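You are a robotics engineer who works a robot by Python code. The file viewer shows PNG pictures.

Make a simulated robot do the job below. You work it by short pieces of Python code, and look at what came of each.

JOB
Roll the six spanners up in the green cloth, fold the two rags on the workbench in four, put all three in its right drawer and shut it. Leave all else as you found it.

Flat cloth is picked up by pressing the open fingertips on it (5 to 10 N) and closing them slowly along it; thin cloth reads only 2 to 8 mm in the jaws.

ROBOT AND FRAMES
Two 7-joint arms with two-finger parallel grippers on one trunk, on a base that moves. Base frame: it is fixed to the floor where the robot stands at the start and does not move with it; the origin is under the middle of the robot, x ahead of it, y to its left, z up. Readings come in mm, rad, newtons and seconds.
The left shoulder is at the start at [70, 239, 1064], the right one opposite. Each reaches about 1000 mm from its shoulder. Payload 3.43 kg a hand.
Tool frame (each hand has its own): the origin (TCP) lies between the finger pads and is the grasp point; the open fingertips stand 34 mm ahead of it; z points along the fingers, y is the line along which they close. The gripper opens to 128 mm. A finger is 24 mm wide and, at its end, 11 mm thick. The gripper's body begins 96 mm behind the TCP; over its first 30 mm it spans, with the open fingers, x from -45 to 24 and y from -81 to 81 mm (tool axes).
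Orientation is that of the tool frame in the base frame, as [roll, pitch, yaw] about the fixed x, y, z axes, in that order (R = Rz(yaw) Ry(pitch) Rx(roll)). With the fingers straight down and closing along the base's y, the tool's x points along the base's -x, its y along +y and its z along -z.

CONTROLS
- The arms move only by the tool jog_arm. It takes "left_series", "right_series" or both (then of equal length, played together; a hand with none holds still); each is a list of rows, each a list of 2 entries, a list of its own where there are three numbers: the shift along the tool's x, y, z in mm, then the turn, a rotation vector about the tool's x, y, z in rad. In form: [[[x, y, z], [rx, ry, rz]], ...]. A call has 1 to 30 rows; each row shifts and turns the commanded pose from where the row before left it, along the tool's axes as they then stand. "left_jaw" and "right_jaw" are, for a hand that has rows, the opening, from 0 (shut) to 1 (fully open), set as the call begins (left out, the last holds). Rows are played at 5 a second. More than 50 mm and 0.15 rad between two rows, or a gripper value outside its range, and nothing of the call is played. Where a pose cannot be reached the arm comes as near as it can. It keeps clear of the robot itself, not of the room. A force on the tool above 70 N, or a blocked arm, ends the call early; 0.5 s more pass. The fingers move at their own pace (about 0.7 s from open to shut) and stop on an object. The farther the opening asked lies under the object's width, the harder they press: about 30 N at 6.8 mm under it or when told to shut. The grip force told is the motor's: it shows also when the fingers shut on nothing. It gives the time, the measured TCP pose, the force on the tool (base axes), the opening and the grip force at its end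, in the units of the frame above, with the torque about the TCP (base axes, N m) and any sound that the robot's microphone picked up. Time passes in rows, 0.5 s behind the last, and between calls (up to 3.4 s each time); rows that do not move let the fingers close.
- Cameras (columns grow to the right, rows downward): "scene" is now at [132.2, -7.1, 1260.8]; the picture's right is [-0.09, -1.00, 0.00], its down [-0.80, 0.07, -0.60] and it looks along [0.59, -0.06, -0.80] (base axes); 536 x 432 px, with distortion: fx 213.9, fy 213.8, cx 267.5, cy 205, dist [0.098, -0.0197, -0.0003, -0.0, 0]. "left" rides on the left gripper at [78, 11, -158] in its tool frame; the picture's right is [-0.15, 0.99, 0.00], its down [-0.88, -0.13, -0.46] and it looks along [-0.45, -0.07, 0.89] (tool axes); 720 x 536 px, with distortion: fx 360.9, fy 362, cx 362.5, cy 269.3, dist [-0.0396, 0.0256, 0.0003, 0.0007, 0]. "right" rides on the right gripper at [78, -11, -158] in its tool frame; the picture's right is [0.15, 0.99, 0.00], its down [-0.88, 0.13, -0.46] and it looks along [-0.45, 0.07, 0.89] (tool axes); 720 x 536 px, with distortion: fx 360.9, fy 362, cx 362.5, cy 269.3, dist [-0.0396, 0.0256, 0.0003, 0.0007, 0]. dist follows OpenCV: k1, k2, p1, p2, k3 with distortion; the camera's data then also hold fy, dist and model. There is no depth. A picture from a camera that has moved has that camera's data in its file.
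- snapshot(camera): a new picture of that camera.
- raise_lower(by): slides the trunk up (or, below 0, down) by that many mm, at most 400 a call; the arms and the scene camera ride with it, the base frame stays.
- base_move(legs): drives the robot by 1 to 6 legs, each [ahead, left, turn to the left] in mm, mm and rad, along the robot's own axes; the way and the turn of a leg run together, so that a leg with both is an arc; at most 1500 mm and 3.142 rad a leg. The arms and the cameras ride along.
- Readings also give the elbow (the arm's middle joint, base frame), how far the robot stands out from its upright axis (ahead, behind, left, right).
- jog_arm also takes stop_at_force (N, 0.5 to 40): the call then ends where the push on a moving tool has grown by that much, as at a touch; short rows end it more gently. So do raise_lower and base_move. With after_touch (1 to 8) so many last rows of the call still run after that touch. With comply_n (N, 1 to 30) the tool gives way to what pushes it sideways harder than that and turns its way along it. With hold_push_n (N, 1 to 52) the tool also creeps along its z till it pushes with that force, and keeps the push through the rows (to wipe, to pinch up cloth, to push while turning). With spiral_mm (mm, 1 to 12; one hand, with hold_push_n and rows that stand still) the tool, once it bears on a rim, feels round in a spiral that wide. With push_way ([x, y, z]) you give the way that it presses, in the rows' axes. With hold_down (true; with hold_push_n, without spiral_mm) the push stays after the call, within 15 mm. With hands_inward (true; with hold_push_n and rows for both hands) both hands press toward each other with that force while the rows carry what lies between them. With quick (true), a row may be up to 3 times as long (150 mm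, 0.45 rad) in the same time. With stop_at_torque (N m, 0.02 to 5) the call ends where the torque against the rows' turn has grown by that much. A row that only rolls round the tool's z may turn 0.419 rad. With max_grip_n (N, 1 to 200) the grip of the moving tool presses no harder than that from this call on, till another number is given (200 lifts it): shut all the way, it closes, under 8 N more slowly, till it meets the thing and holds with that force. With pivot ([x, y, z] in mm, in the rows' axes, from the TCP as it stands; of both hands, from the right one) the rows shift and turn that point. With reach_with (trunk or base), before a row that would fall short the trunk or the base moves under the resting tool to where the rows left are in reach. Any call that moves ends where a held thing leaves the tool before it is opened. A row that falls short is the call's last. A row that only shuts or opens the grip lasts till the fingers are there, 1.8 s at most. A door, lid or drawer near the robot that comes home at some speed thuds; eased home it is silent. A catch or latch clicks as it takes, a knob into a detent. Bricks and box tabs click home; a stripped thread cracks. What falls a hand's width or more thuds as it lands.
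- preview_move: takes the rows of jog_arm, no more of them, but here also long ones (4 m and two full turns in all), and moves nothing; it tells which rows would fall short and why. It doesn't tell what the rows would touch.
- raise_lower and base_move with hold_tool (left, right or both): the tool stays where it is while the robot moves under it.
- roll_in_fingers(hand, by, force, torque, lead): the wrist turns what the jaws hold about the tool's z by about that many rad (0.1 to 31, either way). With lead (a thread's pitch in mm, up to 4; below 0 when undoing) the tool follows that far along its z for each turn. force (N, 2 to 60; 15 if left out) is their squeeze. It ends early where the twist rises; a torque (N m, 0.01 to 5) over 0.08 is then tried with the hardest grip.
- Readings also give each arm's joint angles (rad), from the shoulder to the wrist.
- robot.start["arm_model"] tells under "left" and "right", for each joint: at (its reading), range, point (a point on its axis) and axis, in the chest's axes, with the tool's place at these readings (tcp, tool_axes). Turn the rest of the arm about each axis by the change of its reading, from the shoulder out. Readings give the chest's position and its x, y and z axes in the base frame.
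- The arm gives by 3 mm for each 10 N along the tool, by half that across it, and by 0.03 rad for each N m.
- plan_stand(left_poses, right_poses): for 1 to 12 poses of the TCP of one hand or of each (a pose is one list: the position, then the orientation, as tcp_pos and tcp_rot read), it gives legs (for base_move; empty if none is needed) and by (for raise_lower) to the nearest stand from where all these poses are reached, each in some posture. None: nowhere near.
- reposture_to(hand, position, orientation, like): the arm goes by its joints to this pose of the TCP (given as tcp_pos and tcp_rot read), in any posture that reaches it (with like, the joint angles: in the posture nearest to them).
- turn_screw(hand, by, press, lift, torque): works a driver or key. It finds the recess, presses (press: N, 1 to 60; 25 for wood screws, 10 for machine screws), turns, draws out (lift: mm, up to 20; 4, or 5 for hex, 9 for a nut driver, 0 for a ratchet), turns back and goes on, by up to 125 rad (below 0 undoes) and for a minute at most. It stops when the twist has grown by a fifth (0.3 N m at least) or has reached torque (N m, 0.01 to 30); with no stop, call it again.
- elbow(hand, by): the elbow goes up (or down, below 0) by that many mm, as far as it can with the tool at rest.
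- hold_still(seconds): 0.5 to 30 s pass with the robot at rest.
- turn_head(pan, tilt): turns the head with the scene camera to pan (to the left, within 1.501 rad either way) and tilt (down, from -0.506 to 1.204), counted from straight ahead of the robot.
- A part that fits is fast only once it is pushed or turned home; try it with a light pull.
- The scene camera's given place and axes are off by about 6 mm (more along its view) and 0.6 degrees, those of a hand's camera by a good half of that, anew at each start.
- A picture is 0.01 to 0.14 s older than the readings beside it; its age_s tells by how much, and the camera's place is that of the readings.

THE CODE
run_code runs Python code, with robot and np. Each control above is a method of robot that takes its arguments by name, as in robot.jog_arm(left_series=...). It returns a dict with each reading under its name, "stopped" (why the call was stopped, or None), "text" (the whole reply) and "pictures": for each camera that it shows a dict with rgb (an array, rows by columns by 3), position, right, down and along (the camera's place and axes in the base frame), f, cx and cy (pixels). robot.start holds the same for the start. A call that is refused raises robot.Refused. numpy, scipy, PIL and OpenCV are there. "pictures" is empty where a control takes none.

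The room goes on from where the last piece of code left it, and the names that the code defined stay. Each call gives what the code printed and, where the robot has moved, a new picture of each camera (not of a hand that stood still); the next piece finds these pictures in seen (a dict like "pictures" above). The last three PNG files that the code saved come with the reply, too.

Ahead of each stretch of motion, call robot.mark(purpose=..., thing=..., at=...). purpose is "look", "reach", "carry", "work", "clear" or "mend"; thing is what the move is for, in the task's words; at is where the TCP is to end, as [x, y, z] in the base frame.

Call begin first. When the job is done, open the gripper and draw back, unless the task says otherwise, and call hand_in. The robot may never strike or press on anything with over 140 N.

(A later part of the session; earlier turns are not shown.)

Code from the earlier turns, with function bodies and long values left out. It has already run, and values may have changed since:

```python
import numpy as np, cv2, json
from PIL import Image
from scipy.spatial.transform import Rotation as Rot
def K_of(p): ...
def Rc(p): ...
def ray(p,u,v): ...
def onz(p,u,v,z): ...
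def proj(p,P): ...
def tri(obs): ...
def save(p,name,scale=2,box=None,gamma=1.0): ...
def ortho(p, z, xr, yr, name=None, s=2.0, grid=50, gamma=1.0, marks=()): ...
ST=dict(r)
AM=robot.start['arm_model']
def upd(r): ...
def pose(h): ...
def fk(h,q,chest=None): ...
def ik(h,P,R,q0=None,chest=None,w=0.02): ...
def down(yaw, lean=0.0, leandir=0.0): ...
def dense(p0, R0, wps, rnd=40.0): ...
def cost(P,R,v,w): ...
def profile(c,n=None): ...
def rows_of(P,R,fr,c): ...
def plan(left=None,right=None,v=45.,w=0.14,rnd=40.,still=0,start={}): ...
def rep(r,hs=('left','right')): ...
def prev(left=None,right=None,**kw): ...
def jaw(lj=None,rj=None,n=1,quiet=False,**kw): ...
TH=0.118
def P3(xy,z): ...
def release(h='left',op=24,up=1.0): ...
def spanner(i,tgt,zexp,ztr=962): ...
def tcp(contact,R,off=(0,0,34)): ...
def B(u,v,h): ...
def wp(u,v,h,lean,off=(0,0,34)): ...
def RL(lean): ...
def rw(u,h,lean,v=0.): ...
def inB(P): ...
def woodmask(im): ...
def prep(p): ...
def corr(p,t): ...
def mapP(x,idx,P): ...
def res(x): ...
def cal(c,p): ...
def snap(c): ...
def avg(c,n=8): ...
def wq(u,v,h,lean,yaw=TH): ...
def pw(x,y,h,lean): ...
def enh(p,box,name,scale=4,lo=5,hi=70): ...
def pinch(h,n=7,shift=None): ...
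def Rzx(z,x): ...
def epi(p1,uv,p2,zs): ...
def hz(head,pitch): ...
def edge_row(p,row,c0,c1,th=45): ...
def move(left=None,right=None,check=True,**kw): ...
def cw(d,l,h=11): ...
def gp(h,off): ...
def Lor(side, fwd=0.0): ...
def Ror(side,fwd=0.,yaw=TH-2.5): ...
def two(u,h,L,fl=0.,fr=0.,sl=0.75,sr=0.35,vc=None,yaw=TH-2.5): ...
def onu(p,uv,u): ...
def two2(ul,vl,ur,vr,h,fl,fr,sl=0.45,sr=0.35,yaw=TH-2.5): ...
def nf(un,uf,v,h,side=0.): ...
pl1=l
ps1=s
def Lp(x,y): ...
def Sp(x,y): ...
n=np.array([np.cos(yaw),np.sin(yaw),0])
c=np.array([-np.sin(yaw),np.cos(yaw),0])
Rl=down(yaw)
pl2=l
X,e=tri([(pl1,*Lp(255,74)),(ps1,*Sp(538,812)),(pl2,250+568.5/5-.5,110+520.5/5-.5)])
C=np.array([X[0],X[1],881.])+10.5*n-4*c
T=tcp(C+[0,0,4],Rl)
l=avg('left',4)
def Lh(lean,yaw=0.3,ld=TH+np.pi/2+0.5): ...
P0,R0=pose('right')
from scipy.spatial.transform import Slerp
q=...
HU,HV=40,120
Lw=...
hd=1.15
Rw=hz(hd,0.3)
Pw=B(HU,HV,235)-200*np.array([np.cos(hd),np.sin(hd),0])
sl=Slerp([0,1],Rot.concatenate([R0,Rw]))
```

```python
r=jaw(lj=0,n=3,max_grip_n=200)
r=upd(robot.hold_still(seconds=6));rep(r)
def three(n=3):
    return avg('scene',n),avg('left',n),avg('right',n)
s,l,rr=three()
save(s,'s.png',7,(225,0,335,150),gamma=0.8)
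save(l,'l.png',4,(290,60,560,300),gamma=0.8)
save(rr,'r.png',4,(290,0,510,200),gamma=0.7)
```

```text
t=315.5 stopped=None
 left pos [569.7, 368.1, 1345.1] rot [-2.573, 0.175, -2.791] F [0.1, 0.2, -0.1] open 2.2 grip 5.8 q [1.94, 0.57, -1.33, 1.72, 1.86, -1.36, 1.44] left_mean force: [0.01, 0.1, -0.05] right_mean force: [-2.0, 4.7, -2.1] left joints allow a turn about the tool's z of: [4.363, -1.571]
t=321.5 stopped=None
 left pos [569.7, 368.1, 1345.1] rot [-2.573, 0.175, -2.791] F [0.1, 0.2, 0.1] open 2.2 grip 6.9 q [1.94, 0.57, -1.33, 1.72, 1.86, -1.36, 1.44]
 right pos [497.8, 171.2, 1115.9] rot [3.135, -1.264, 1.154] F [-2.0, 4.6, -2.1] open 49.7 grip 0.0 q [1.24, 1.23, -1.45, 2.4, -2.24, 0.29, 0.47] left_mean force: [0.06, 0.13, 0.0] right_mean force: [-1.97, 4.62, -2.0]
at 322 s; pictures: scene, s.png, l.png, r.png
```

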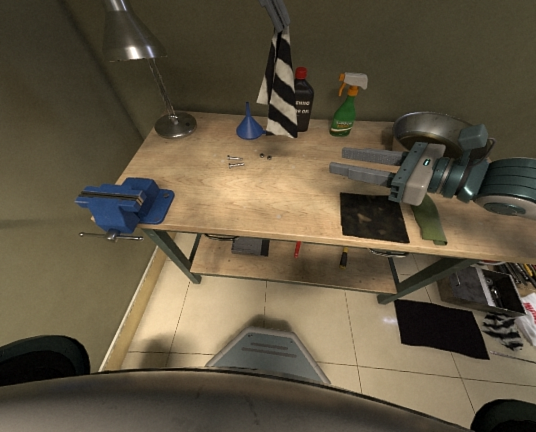

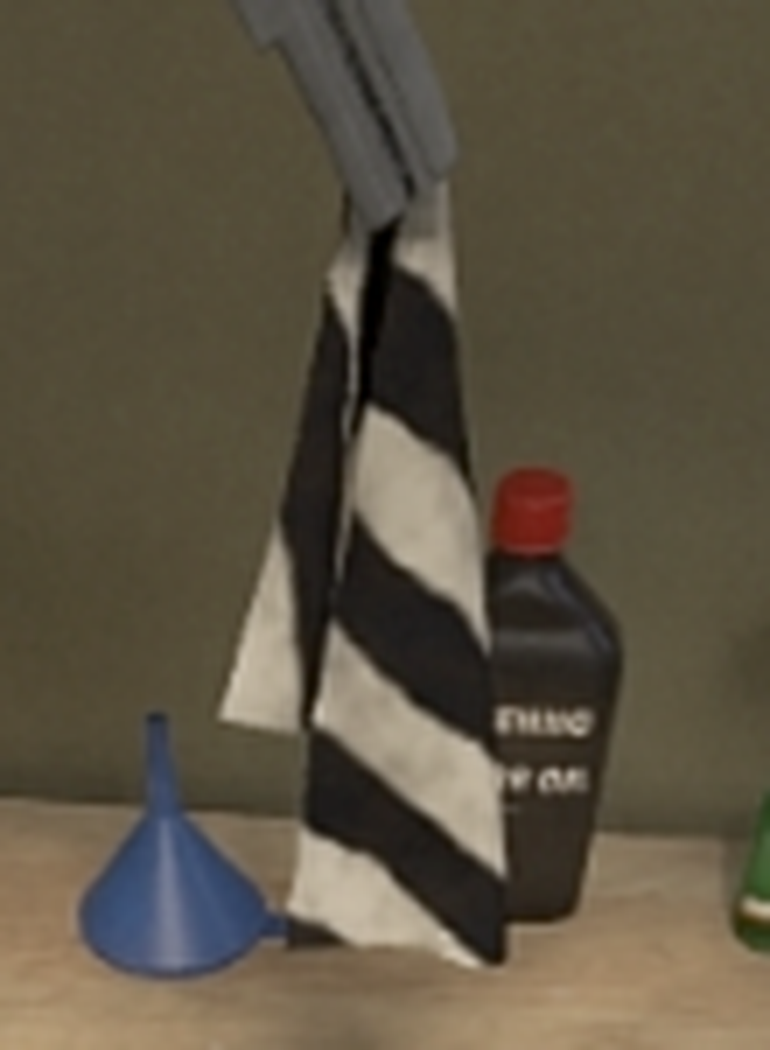

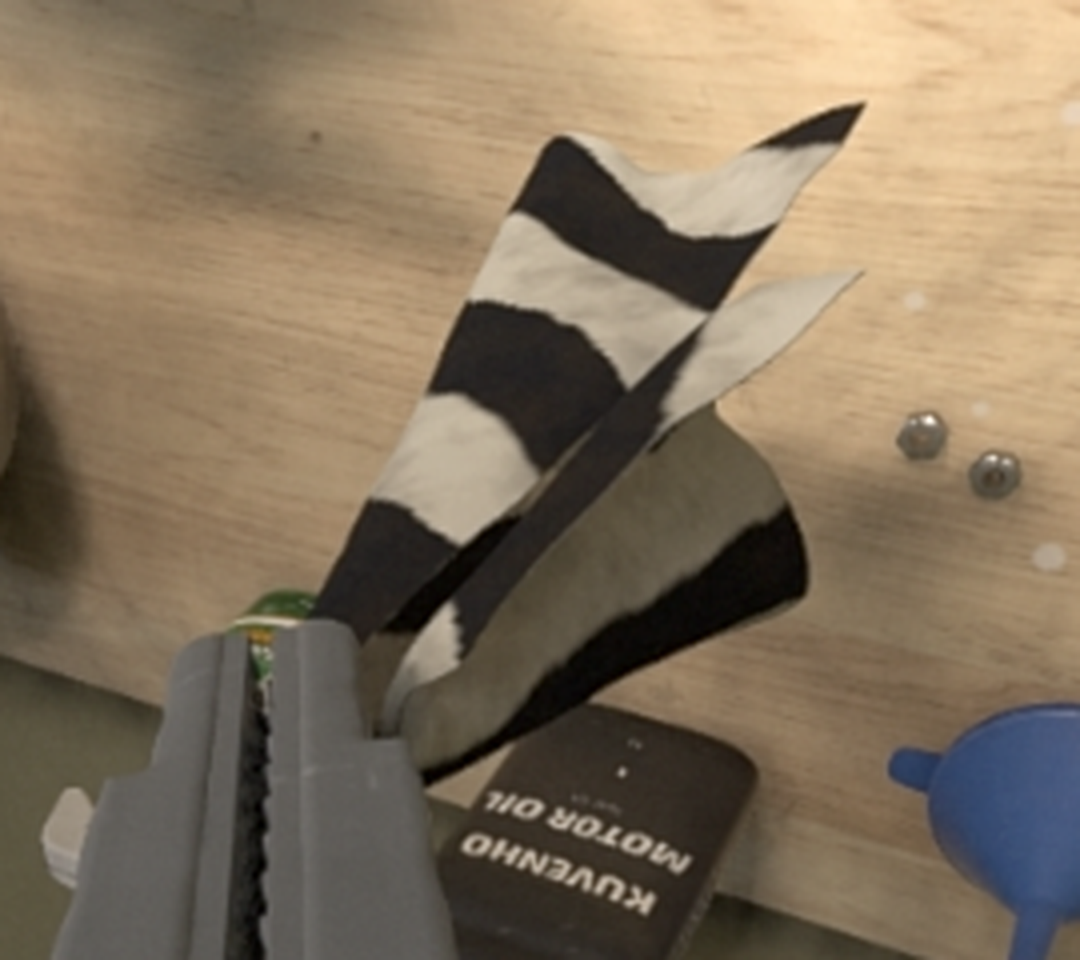

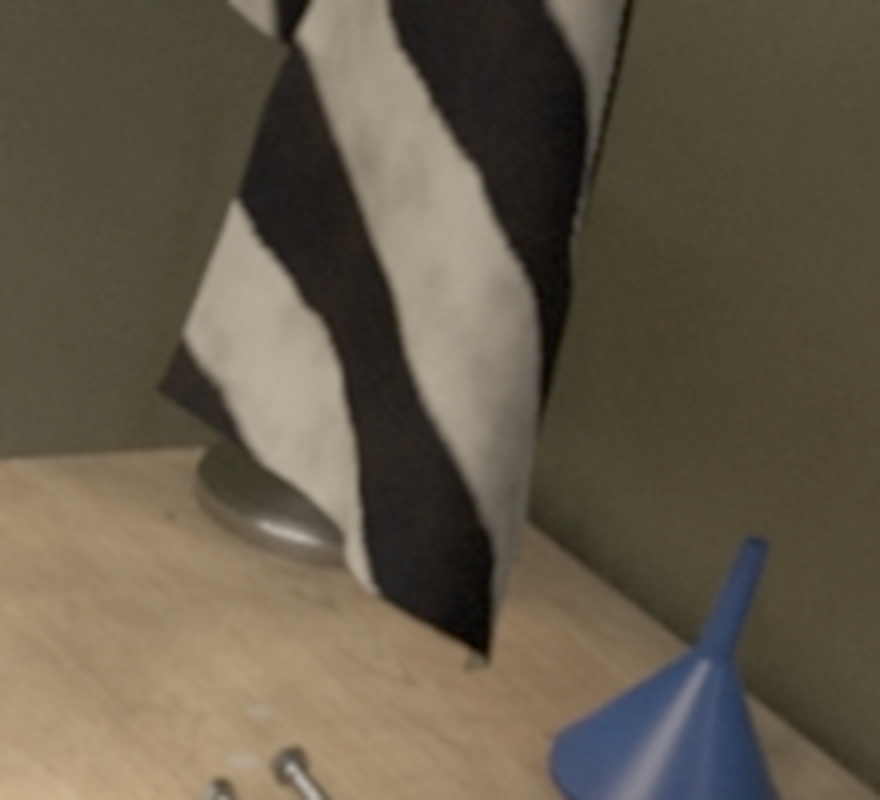

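```python
def cp(box,sc): return lambda x,y:(box[0]+(x+.5)/sc-.5,box[1]+(y+.5)/sc-.5)
fs=cp((225,0),7);fl=cp((290,60),4);fr=cp((290,0),4)
G=pose('left')[0]+pose('left')[1].apply([0,0,34]);print('grip',G)
def show(k,obs):
    X,e=tri(obs);d=X-G;print(k,X,np.round(e,1),'len',round(np.linalg.norm(d)),'rad',round(np.hypot(*d[:2])),'az',round(np.arctan2(d[1],d[0]),2));return X
A_=show('white',[(s,*fs(219,721)),(l,*fl(865,270))])
B_=show('black',[(s,*fs(287,948)),(l,*fl(866,101)),(rr,*fr(157,390))])
F_=show('fold',[(s,*fs(495,966)),(l,*fl(560,137)),(rr,*fr(487,660))])
show('bw edge',[(s,*fs(300,825)),(l,*fl(777,225)),(rr,*fr(238,200))])
show('bw edge2',[(s,*fs(312,722)),(l,*fl(712,312)),(rr,*fr(295,40))])
print(proj(rr,A_),proj(s,G))
s2,l2,r2=three(1)
print([float(np.abs(a['rgb'].astype(int)-b['rgb']).mean()) for a,b in((s,s2),(l,l2),(rr,r2))])
save(r2,'r.png',2,None,gamma=0.7)
```

```text
grip [ 580.67  352.62 1316.89]
white [ 545.27  398.45 1195.37] [0.3 0.3] len 135 rad 58 az 2.23
black [ 545.    377.56 1116.79] [0.7 1.7 1.3] len 205 rad 44 az 2.53
fold [ 588.62  302.31 1088.11] [ 5.  11.  11.3] len 234 rad 51 az -1.41
bw edge [ 558.35  375.06 1156.37] [0.9 1.2 1.5] len 164 rad 32 az 2.35
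bw edge2 [ 565.97  373.09 1186.13] [1.  1.5 1.3] len 133 rad 25 az 2.19
[[328.18 -14.65]] [[283.75  23.42]]
[1.3185116086235489, 8.628214828634604, 1.603302066058596]
at 322 s; pictures: r.png
```

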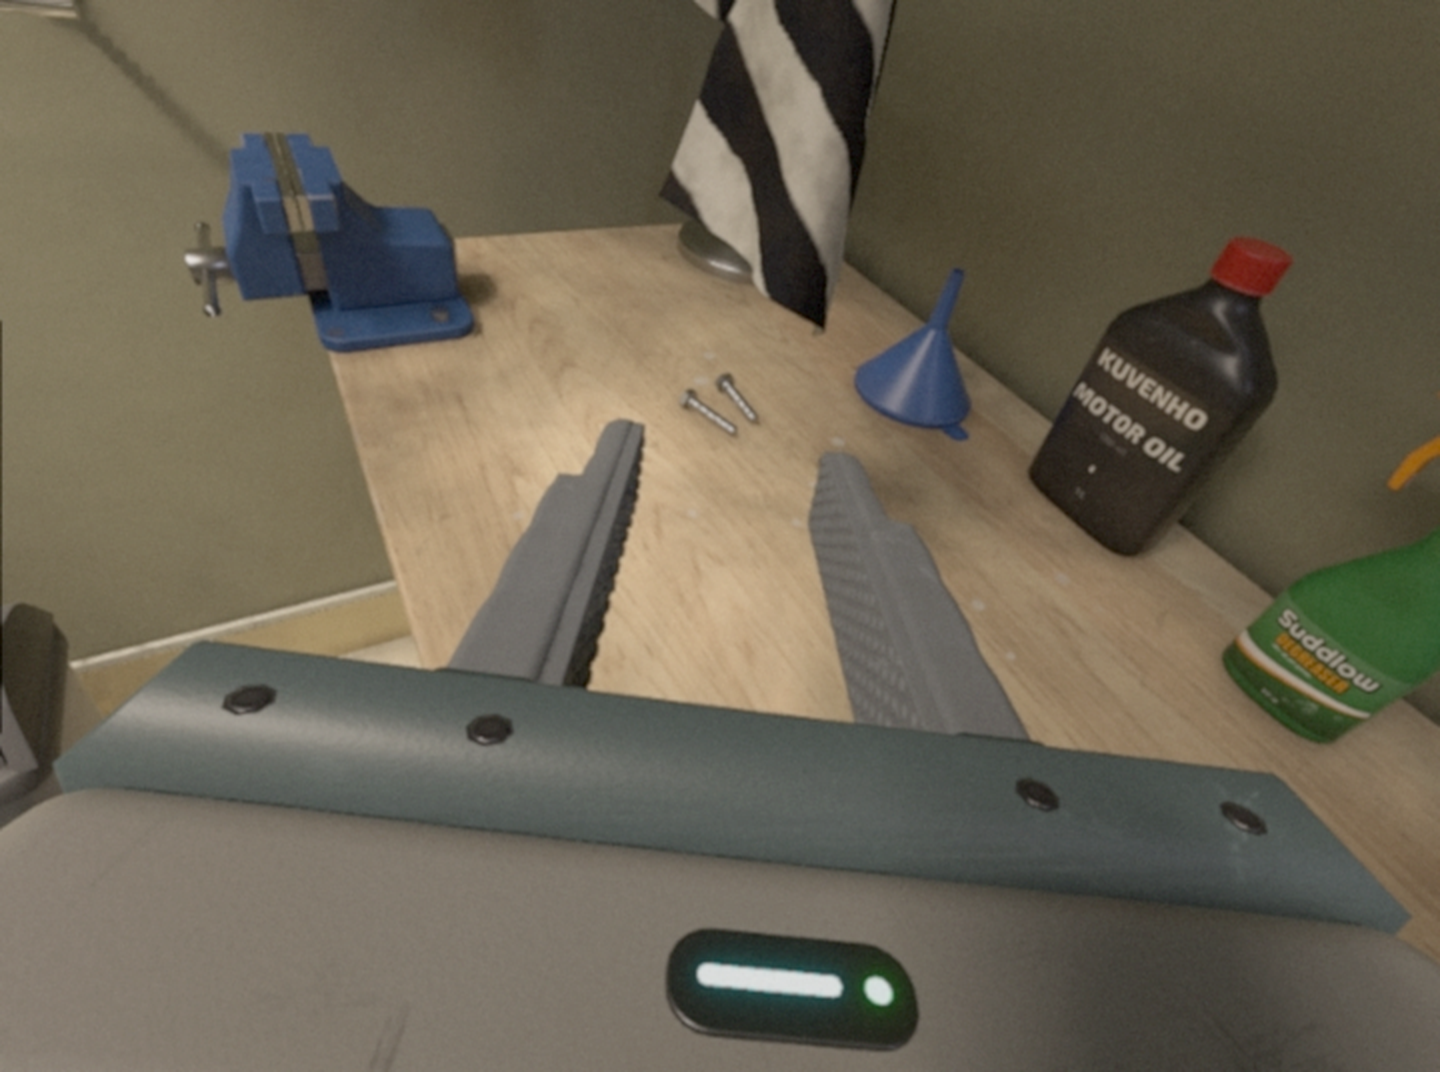

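```python
X1=show('bot1',[(s,*fs(345,945)),(l,*fl(757,146)),(rr,*fr(237,440))])
X2=show('bot2',[(s,*fs(475,965)),(l,*fl(572,137)),(rr,*fr(380,595))])
for a,b in [((290,920),(845,140)),((335,622),(627,388)),((353,510),(543,470)),((370,405),(458,545))]:
    show('e1',[(s,*fs(*a)),(l,*fl(*b))])
for a,b in [((283,525),(655,440)),((328,295),(462,662))]:
    show('e2',[(s,*fs(*a)),(l,*fl(*b))])
d=B_-X1;print('flap heading',np.arctan2(d[1],d[0]));d=B_-X2;print('flap heading',np.arctan2(d[1],d[0]))
for yaw in [1.2,1.6,1.9,2.2,2.5]:
    for lean,ld in [(0.6,TH+np.pi/2+0.5),(0.45,TH+np.pi/2+0.9),(0.6,TH+np.pi/2+1.2),(0.6,TH+np.pi/2)]:
        R=down(yaw,lean,ld);q,e1,e2=ik('left',tcp(B(60,110,436),R),R);print(yaw,lean,round(ld,2),q,round(e1,1),round(e2,3),fk('left',q)[2][3])
```

```text
bot1 [ 558.74  358.45 1112.79] [1.  0.7 0.7] len 205 rad 23 az 2.88
bot2 [ 574.25  311.45 1099.64] [2.  2.4 2.4] len 221 rad 42 az -1.73
e1 [ 548.64  377.53 1126.29] [0.3 0.3] len 195 rad 41 az 2.48
e1 [ 568.78  367.77 1216.16] [0.2 0.2] len 103 rad 19 az 2.24
e1 [ 572.64  364.1  1244.82] [0.4 0.4] len 73 rad 14 az 2.18
e1 [ 575.28  360.49 1269.48] [0.1 0.1] len 48 rad 10 az 2.17
e2 [ 560.59  381.56 1244.66] [0.1 0.1] len 80 rad 35 az 2.18
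e2 [ 578.49  372.84 1291.63] [0.5 0.5] len 32 rad 20 az 1.68
flap heading 2.1938979967460694
flap heading 1.9873946552953816
1.2 0.6 2.19 [ 1.98  0.55 -1.43  1.65  1.9  -1.29  2.27] 0.0 0.0 [ 335.03  735.15 1423.91]
1.2 0.45 2.59 [ 2.08  0.44 -1.5   1.62  1.81 -1.44  2.33] 0.0 0.0 [ 342.4   691.4  1462.54]
1.2 0.6 2.89 [ 2.07  0.45 -1.47  1.8   1.57 -1.46  2.49] 0.0 0.0 [ 342.11  694.66 1459.84]
1.2 0.6 1.69 [ 1.93  0.49 -1.41  1.38  2.16 -1.43  2.1 ] 0.0 0.0 [ 356.22  713.25 1409.22]
1.6 0.6 2.19 [ 2.02  0.55 -1.48  1.65  1.93 -1.25  2.66] 0.0 0.0 [ 329.46  735.65 1434.15]
1.6 0.45 2.59 [ 2.1   0.44 -1.53  1.62  1.83 -1.42  2.73] 0.0 0.0 [ 337.84  691.31 1470.11]
1.6 0.6 2.89 [ 2.07  0.45 -1.47  1.8   1.57 -1.46  2.89] 0.0 0.0 [ 342.15  694.65 1459.77]
1.6 0.6 1.69 [ 1.97  0.49 -1.48  1.38  2.21 -1.4   2.47] 0.0 0.0 [ 350.21  714.08 1421.79]
1.9 0.6 2.19 [ 2.05  0.55 -1.53  1.65  1.96 -1.22  2.95] 0.0 0.0 [ 324.45  735.64 1443.31]
1.9 0.45 2.59 [ 2.29  0.42 -1.82  1.62  2.01 -1.22  2.95] 0.0 0.0 [ 302.75  680.89 1525.21]
1.9 0.6 2.89 [ 2.67  0.25 -2.33  1.8   2.16 -0.74  2.95] 0.0 0.001 [ 212.72  605.32 1630.68]
1.9 0.6 1.69 [ 2.01  0.49 -1.55  1.38  2.26 -1.37  2.75] 0.0 0.0 [ 345.14  714.09 1432.36]
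2.2 0.6 2.19 [ 2.44  0.46 -2.14  1.65  2.43 -0.87  2.95] 0.0 0.0 [ 260.35  696.51 1556.29]
2.2 0.45 2.59 [ 2.6   0.26 -2.33  1.62  2.48 -0.89  2.95] 0.0 0.0 [ 236.69  613.36 1613.88]
2.2 0.6 2.89 [ 2.76  0.14 -2.52  1.77  2.51 -0.62  2.95] 2.4 0.04 [ 188.7   560.15 1652.58]
2.2 0.6 1.69 [ 2.13  0.48 -1.76  1.38  2.42 -1.27  2.95] 0.0 0.0 [ 327.61  709.11 1468.89]
2.5 0.6 2.19 [ 2.59  0.34 -2.43  1.64  2.81 -0.75  2.95] 0.6 0.008 [ 231.3   648.32 1604.2 ]
2.5 0.45 2.59 [ 2.67  0.17 -2.52  1.59  2.8  -0.83  2.95] 2.6 0.064 [ 219.94  576.67 1633.64]
2.5 0.6 2.89 [ 2.72  0.17 -2.52  1.69  2.7  -0.68  2.95] 8.9 0.189 [ 201.53  578.28 1643.18]
2.5 0.6 1.69 [ 2.36  0.39 -2.2   1.38  2.81 -1.13  2.95] 1.8 0.026 [ 293.75  673.21 1539.97]
at 322 s; pictures: none, as the robot has not moved
```

```python
HU,HV=100,110
ld=TH+np.pi/2+0.1
Ra=down(1.1,0.57,TH+np.pi/2+0.3);Rb=down(1.9,0.55,ld)
Lw=[(tcp(B(70,115,436),Ra),Ra),(tcp(B(HU,HV,436),Rb),Rb)]
Gn=B(HU,HV,436);Cn=Gn+[44*np.cos(4.13),44*np.sin(4.13),-200]
hd=0.9;Rw=hz(hd,0.2);Pw=Cn-Rw.apply([0,0,34+75])+[15,-12,5]
print(Cn,Pw,ik('right',Pw,Rw),ik('left',*Lw[-1]))
robot.mark(purpose='reach',thing='striped rag: second corner',at=Pw.round().tolist())
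r=move(left=Lw,right=[(Pw,Rw)],rj=34,v=20,w=0.07)
r=upd(robot.hold_still(seconds=8))
s,l,rr=three()
save(s,'s.png',7,(235,0,345,160),gamma=0.8)
save(l,'l.png',2,None,gamma=0.8)
save(rr,'r.png',3,(200,0,540,300),gamma=0.7)
```

```text
[ 615.98  315.2  1117.  ] [ 564.58  219.52 1143.65] (array([ 0.98,  0.96, -1.09,  2.35, -2.71,  0.64,  0.89]), np.float64(0.015144551474164452), np.float64(0.00023255072791393102)) (array([ 1.99,  0.42, -1.53,  1.25,  2.17, -1.42,  2.69]), np.float64(0.008342272111543758), np.float64(0.0001327239322777843))
t=327.1 stopped=None
 left pos [635.9, 369.2, 1346.4] rot [3.077, -0.55, -1.225] F [-0.1, 0.3, -0.3] open 2.2 grip 5.9 q [1.99, 0.44, -1.52, 1.27, 2.17, -1.42, 2.71]
 right pos [565.0, 220.2, 1143.7] rot [-3.103, -1.372, 0.869] F [-4.0, 4.3, -2.0] open 33.9 grip 0.1 q [0.9, 0.94, -0.98, 2.36, -2.64, 0.66, 0.8] left joints allow a turn about the tool's z of: [5.76, -0.349] right joints allow a turn about the tool's z of: [3.316, -4.014]
at 335 s; pictures: scene, right, left, s.png, l.png, r.png
```

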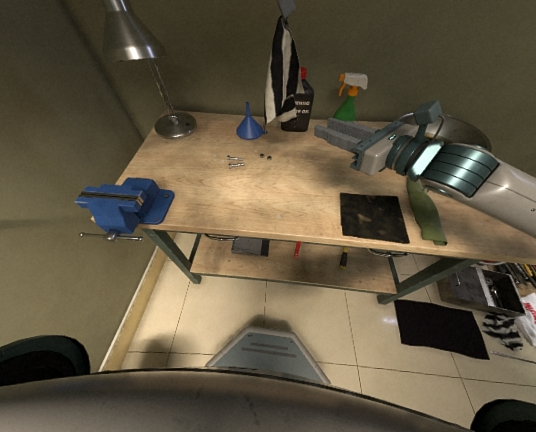

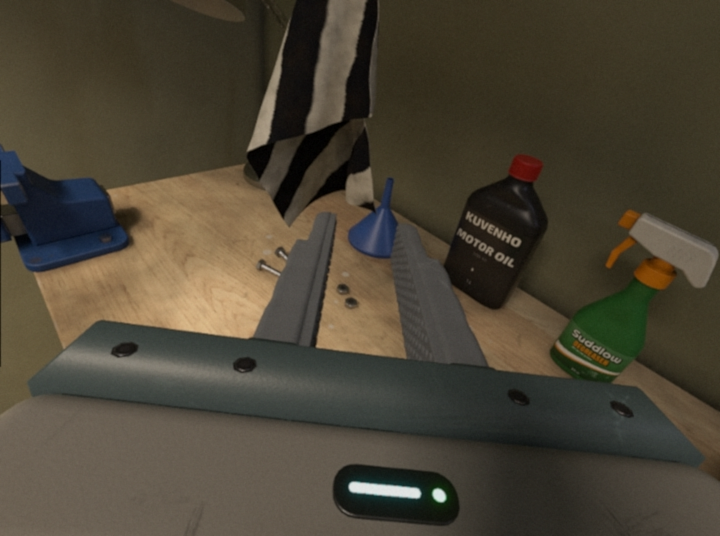

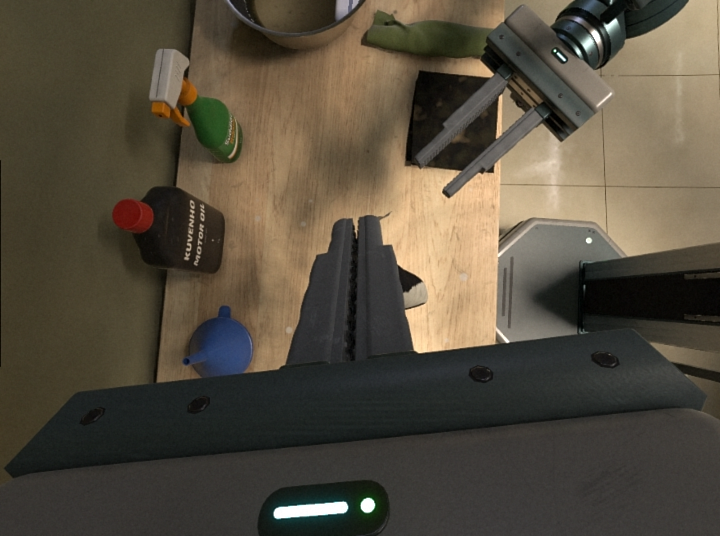

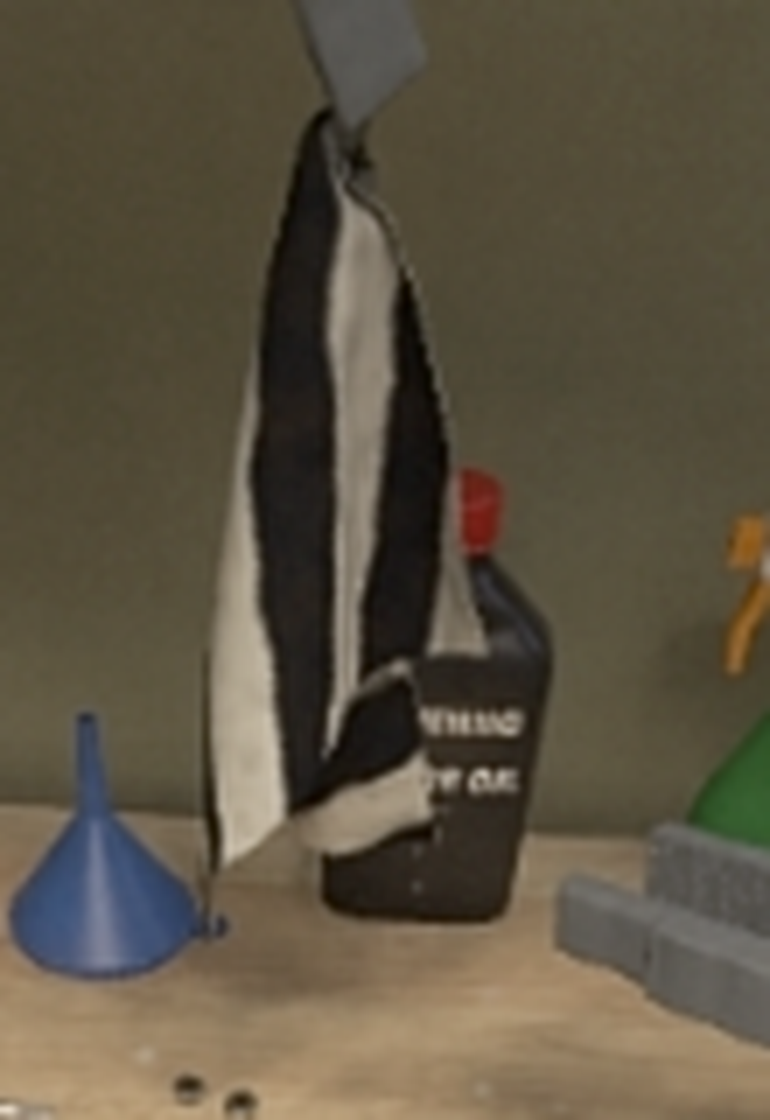

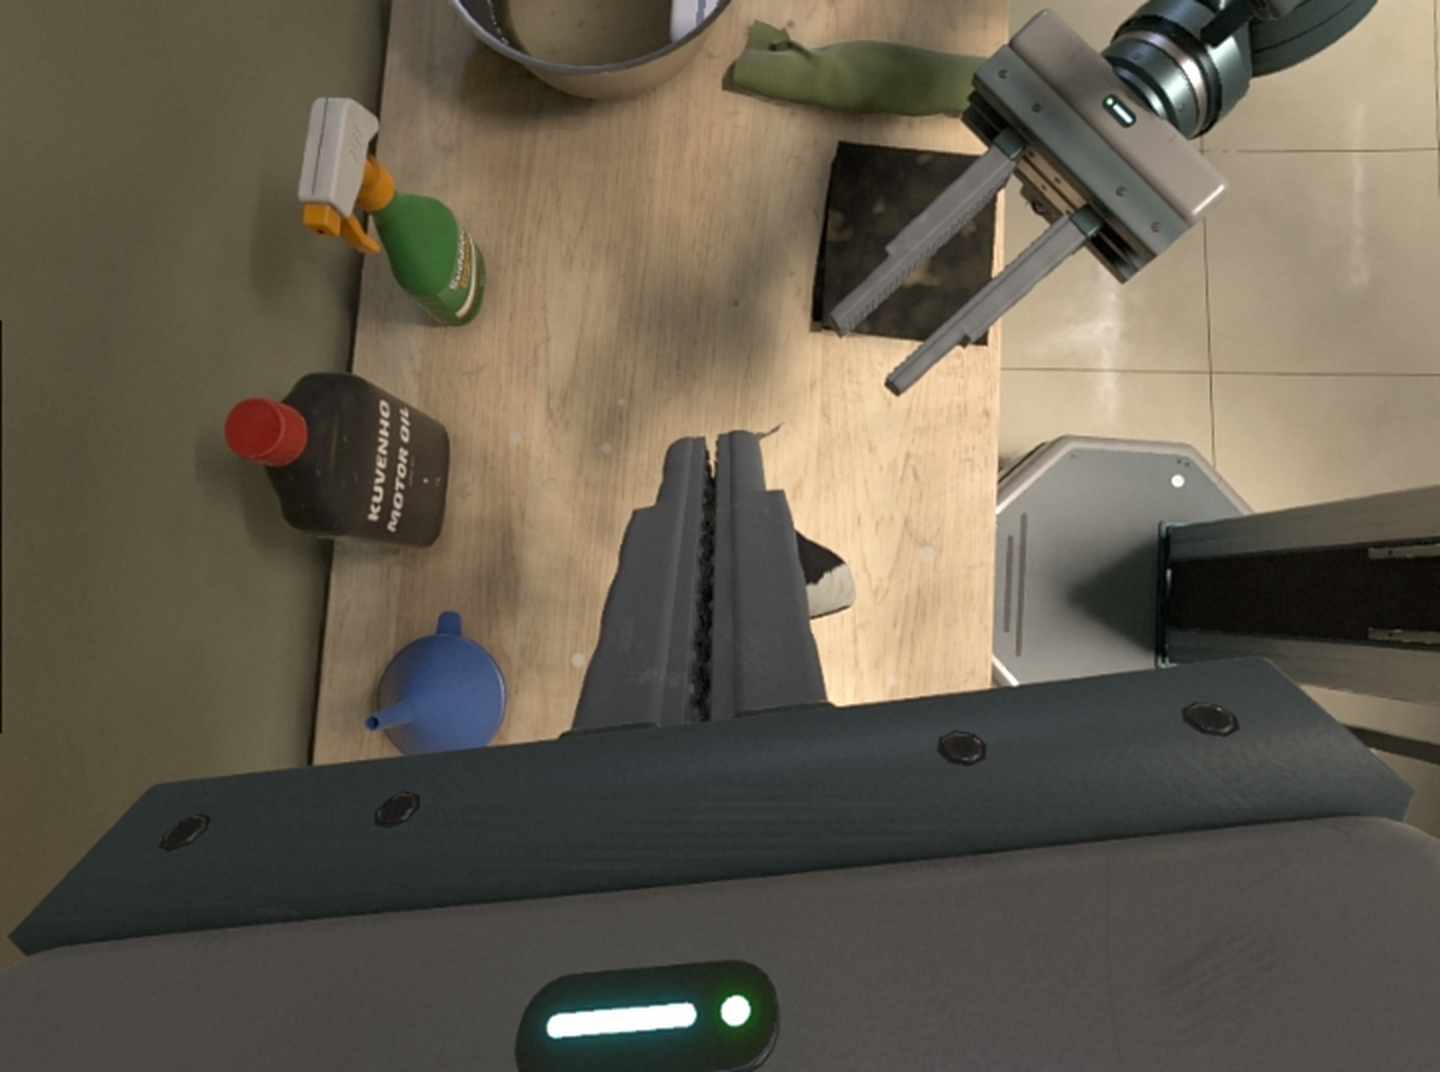

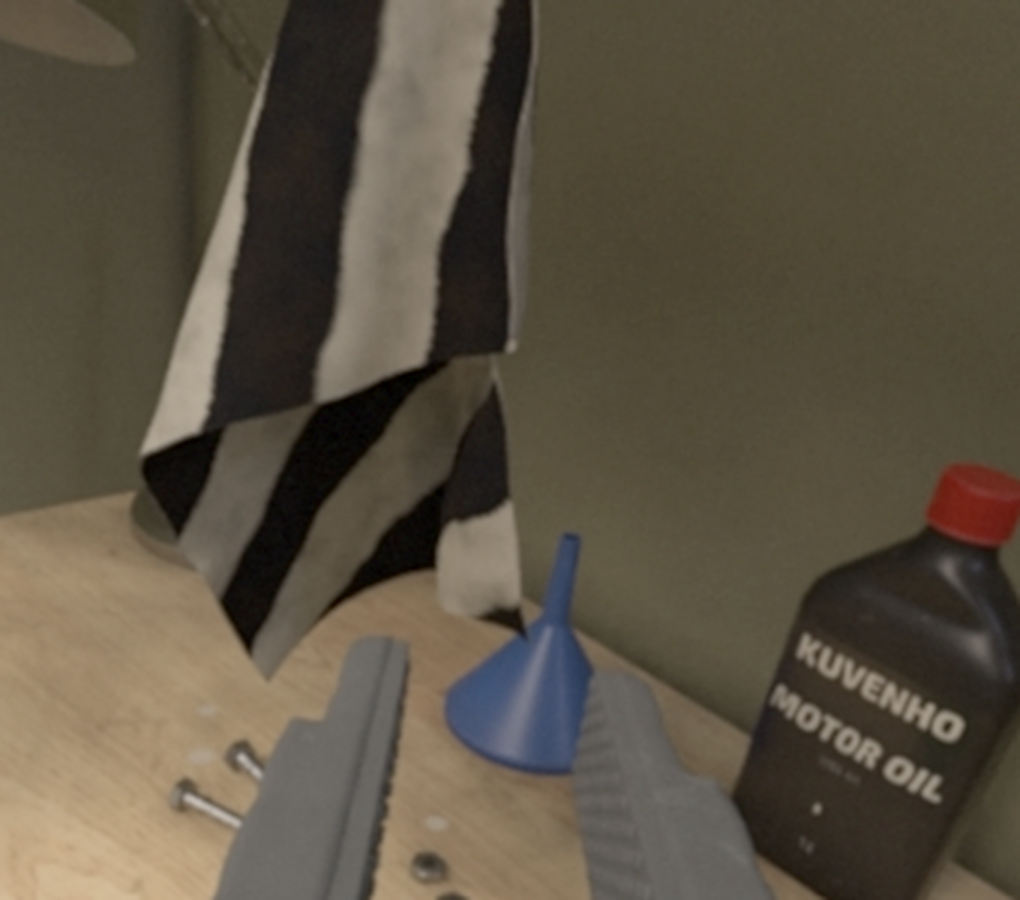

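```python
fs=cp((235,0),7);fl=cp((0,0),2);fr=cp((200,0),3)
G=pose('left')[0]+pose('left')[1].apply([0,0,34]);print('grip',G)
B_=show('black',[(s,*fs(434,826)),(rr,*fr(527,637))])
A_=show('white',[(s,*fs(488,653)),(rr,*fr(515,350)),(l,*fl(781,425))])
D_=show('bottom',[(s,*fs(205,948)),(rr,*fr(268,680))])
e1_=show('e1 b/w',[(s,*fs(425,755)),(rr,*fr(511,500))])
b1=show('bot b/w',[(s,*fs(375,840)),(rr,*fr(480,615))])
print(proj(l,B_))
ims=[]
for i in range(3):
    upd(robot.hold_still(seconds=0.6));a=snap('right');ims.append(a['rgb'][100:240,300:420])
Image.fromarray(np.hstack(ims)).resize((1440,560),Image.BICUBIC).save('seq.png')
s,l,rr=three(6)
enh(s,(270,80,310,135),'s.png',18,20,200)
enh(rr,(320,100,400,230),'r.png',8,10,170)
```

```text
grip [ 640.25  352.27 1317.47]
black [ 658.9   315.79 1100.09] [1.9 1.9] len 221 rad 41 az -1.1
white [ 623.81  302.65 1185.95] [1.2 2.1 2.2] len 142 rad 52 az -1.89
bottom [ 622.21  399.91 1050.73] [6.9 6.9] len 272 rad 51 az 1.93
e1 b/w [ 648.33  321.88 1137.73] [1.2 1.2] len 182 rad 31 az -1.31
bot b/w [ 658.69  338.81 1093.3 ] [0. 0.] len 225 rad 23 az -0.63
[[353.57 233.3 ]]
at 337 s; pictures: scene, seq.png, s.png, r.png
```

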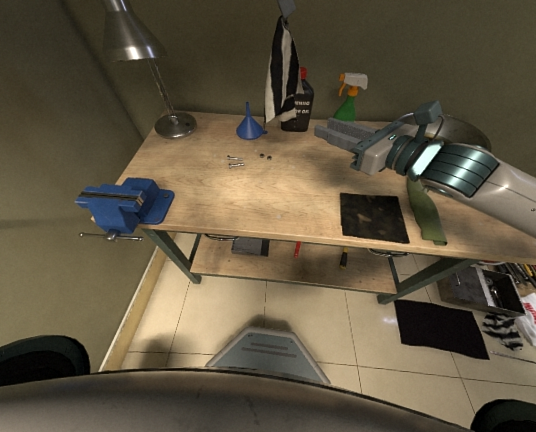

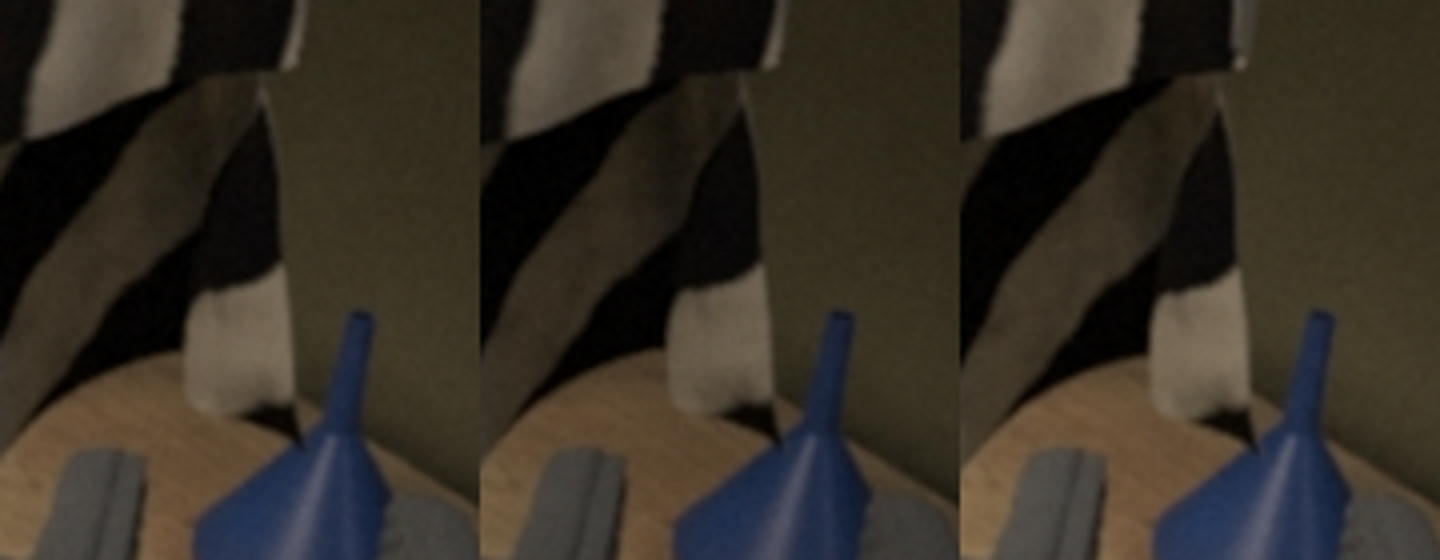

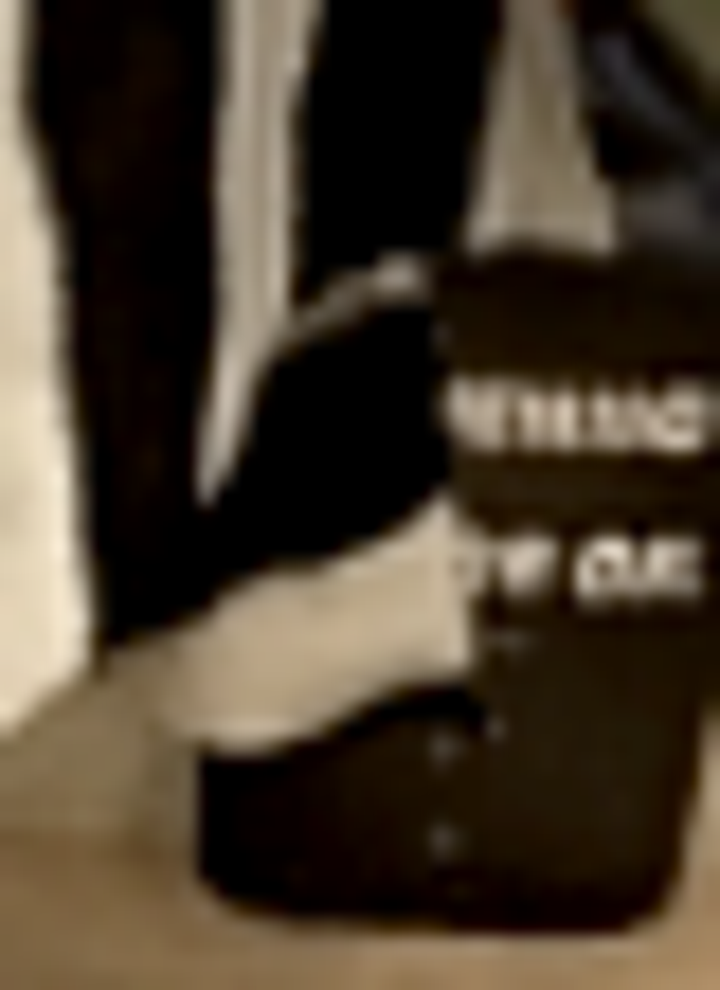

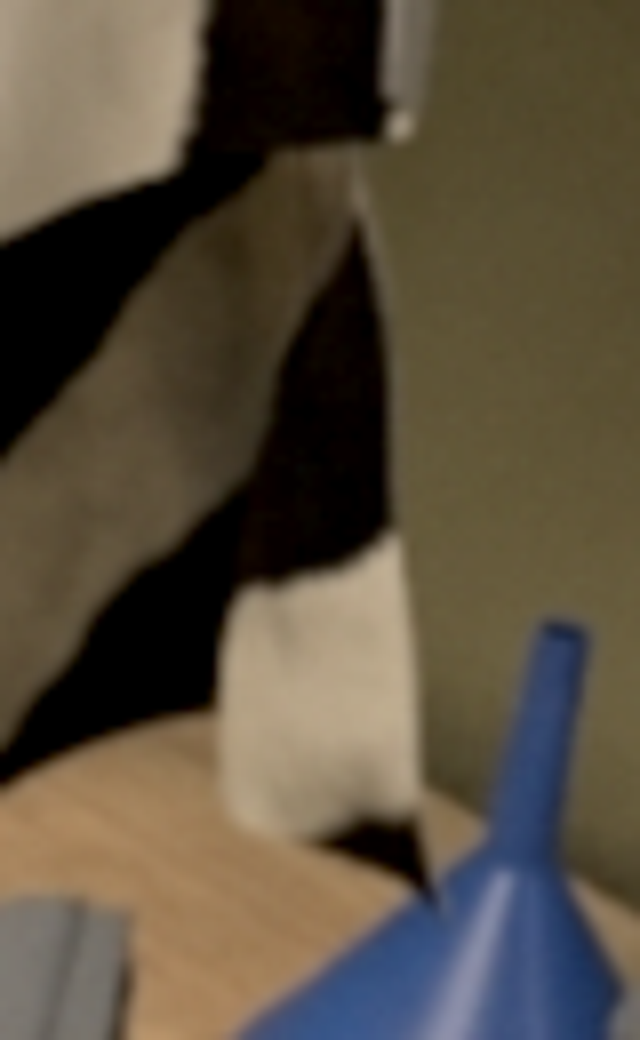

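```python
fs=cp((270,80),18);fr=cp((320,100),8)
pts={}
for k,a,b in [('e1up',(445,490),(400,530)),('e1lo',(470,668),(420,815)),('corner',(490,725),(440,915)),('botbw',(320,735),(315,843)),('fold',(200,745),(235,825)),('e1top',(440,270),(365,215))]:
    pts[k]=show(k,[(s,*fs(*a)),(rr,*fr(*b))])
d=pts['corner']-pts['botbw'];print(np.arctan2(d[1],d[0]));d=pts['corner']-pts['fold'];print(np.arctan2(d[1],d[0]))
for hd in [1.3,1.5,1.7]:
    Rg=hz(hd,0.1);T=pts['corner']+[0,0,14]+20*np.array([np.cos(hd),np.sin(hd),0])-Rg.apply([0,0,34]);q,e1,e2=ik('right',T,Rg);print(hd,T,q,e1,e2,fk('right',q)[2][3],fk('right',q)[2][5])
```

```text
e1up [ 650.75  325.01 1137.09] [0.6 0.6] len 183 rad 29 az -1.2
e1lo [ 654.61  318.55 1107.65] [0.3 0.3] len 213 rad 37 az -1.17
corner [ 656.51  314.53 1097.38] [0.1 0.1] len 224 rad 41 az -1.16
botbw [ 659.53  341.13 1090.88] [0.7 0.7] len 228 rad 22 az -0.52
fold [ 663.2   360.64 1083.13] [0. 0.] len 236 rad 24 az 0.35
e1top [ 644.02  328.57 1169.25] [1. 1.] len 150 rad 24 az -1.41
-1.6838393855200846
-1.7147417343527906
1.3 [ 652.81  301.21 1114.78] [ 0.74  0.51 -0.61  1.76 -1.53  0.73 -0.64] 0.04754750263150762 0.0006204726571878787 [ 363.22 -135.67 1002.09] [ 589.87   75.   1138.44]
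1.5 [ 655.53  300.74 1114.78] [ 0.74  0.37 -0.43  1.58 -1.38  1.08 -0.88] 0.042512643425752575 0.000510310658968766 [374.99 -83.38 989.19] [ 638.81   66.54 1138.42]
1.7 [ 658.29  300.82 1114.78] [ 0.82  0.28 -0.36  1.36 -1.29  1.36 -1.04] 0.0464325621135256 0.0004900783876413757 [ 398.95  -45.   1005.03] [ 688.42   67.96 1138.4 ]
at 337 s; pictures: none, as the robot has not moved
```

```python
print(ST['right_elbow'])
hd=1.35;Rg=hz(hd,0.12);dh=np.array([np.cos(hd),np.sin(hd),0])
Cg=pts['corner']+[0,0,12]
Tpre=tcp(Cg-18*dh+[0,0,4],Rg);print(Tpre)
robot.mark(purpose='reach',thing='striped rag: second corner',at=tcp(Cg+24*dh,Rg).round().tolist())
Rm=hz(1.2,0.16)
r=move(right=[(tcp(Cg-55*dh+[-8,0,10],Rm),Rm),(Tpre,Rg)],rj=30,v=25,w=0.1,rnd=30);print(r['right_elbow'])
s,l,rr=three(3)
enh(s,(265,75,345,150),'s.png',12,10,200)
enh(rr,(260,100,460,300),'r.png',5,5,170)
```

```text
[325.0, -276.0, 1109.0]
[ 645.18  264.04 1117.45]
t=339.4 stopped=None
 right pos [645.1, 263.0, 1118.9] rot [3.121, -1.45, 1.37] F [-1.7, 4.6, -1.5] open 29.7 grip 0.1 q [1.74, 0.77, -2.14, 1.78, -2.22, -0.43, 0.59] right joints allow a turn about the tool's z of: [2.618, -4.014]
[418.0, -215.0, 1302.0]
at 340 s; pictures: scene, right, s.png, r.png
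```

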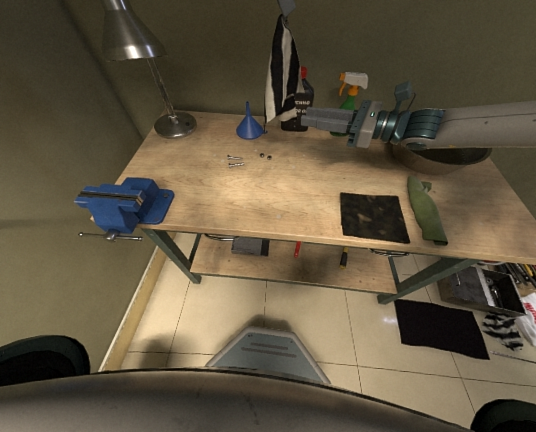

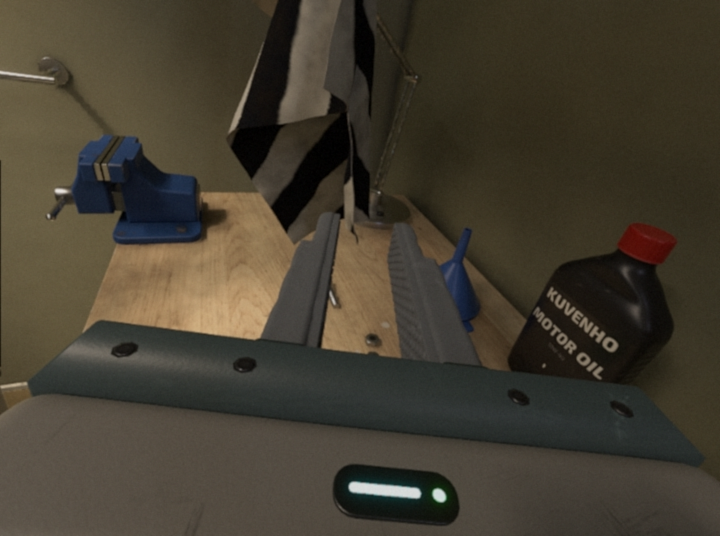

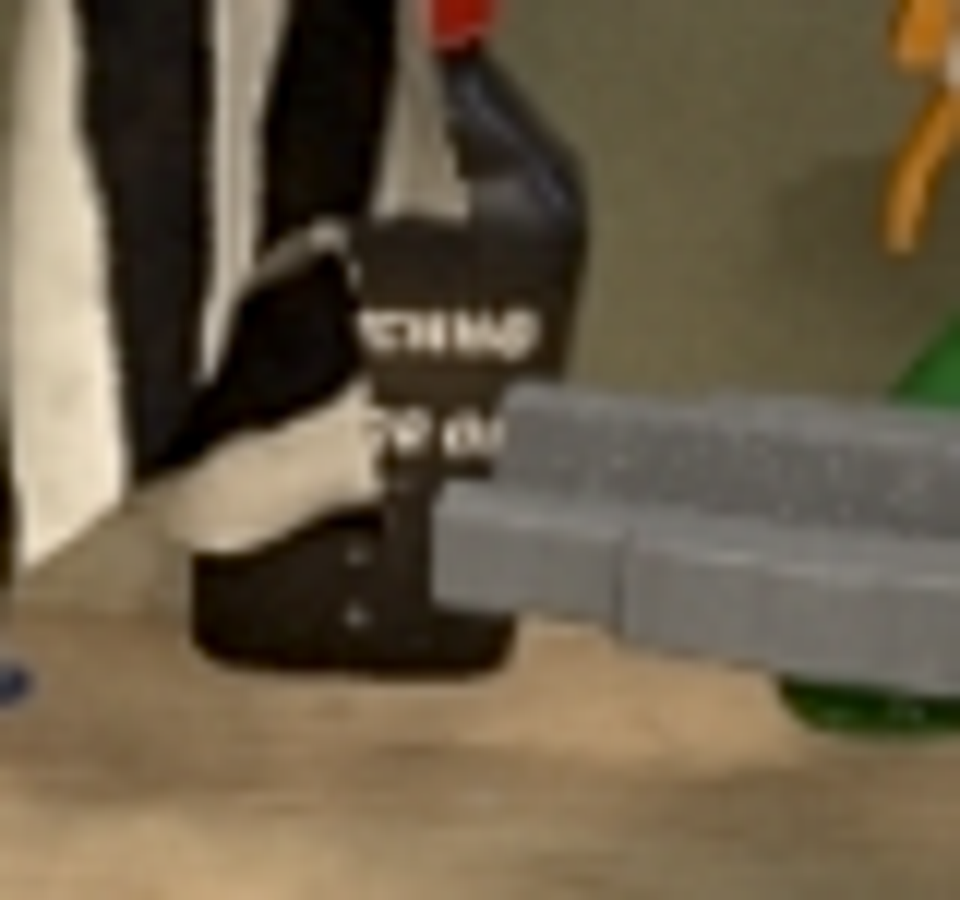

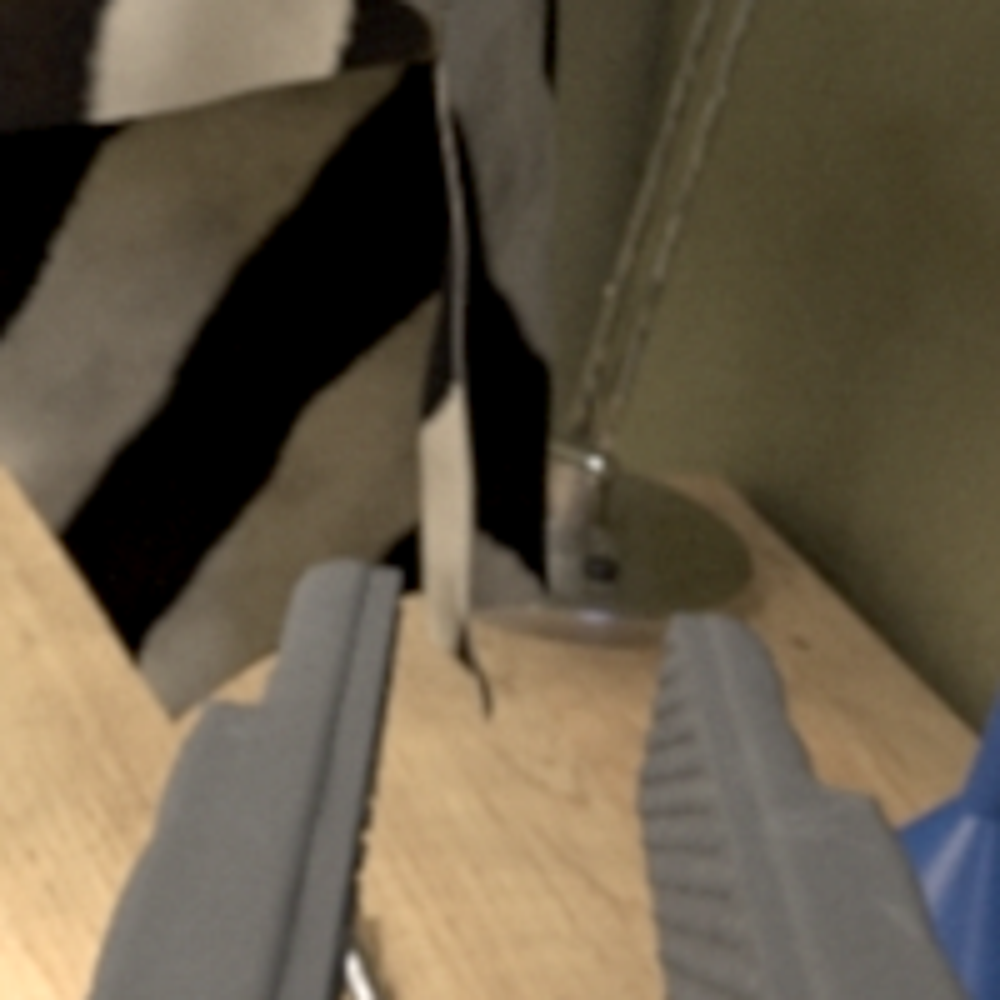

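```python
fr2=cp((260,100),5);fs2=cp((265,75),12)
Xc=show('corner',[(s,*fs2(392,540)),(rr,*fr2(490,716))]);Xe=show('e1lo',[(s,*fs2(378,497)),(rr,*fr2(466,625))])
P,R=pose('right');print(R.inv().apply(Xc-P),R.inv().apply(Xe-P),R.inv().apply(pts['corner']-P))
Cg=(Xc+pts['corner'])/2+[0,0,12]
T=tcp(Cg+25*dh+[-1.5,0,0],Rg);print(T)
r=move(right=[(T,Rg)],v=12,quiet=True)
a=snap('right')
r=jaw(rj=0,n=3,max_grip_n=200)
s,l,rr=three(2)
enh(s,(255,40,345,150),'s.png',9,10,200)
enh(a,(260,100,460,300),'r0.png',4,5,170)
enh(rr,(260,100,460,300),'r.png',4,5,170)
```

```text
corner [ 656.25  313.58 1097.78] [0.8 0.8] len 224 rad 42 az -1.18
e1lo [ 652.46  317.53 1109.4 ] [0.1 0.1] len 211 rad 37 az -1.23
[-14.72  -0.27  53.96] [-2.81 -4.81 55.55] [-15.    -0.23  54.99]
[ 652.97  305.51 1113.65]
t=342.8 stopped=None
 right pos [652.7, 306.4, 1113.0] rot [3.131, -1.449, 1.358] F [-2.0, 4.4, -1.5] open 1.8 grip 30.0 q [1.68, 0.7, -2.07, 1.74, -2.17, -0.37, 0.54] left_mean force: [0.5, -0.33, -0.06] right_mean force: [-2.08, 4.54, -1.57] right joints allow a turn about the tool's z of: [2.618, -4.014]
at 343 s; pictures: scene, right, s.png, r0.png, r.png
```

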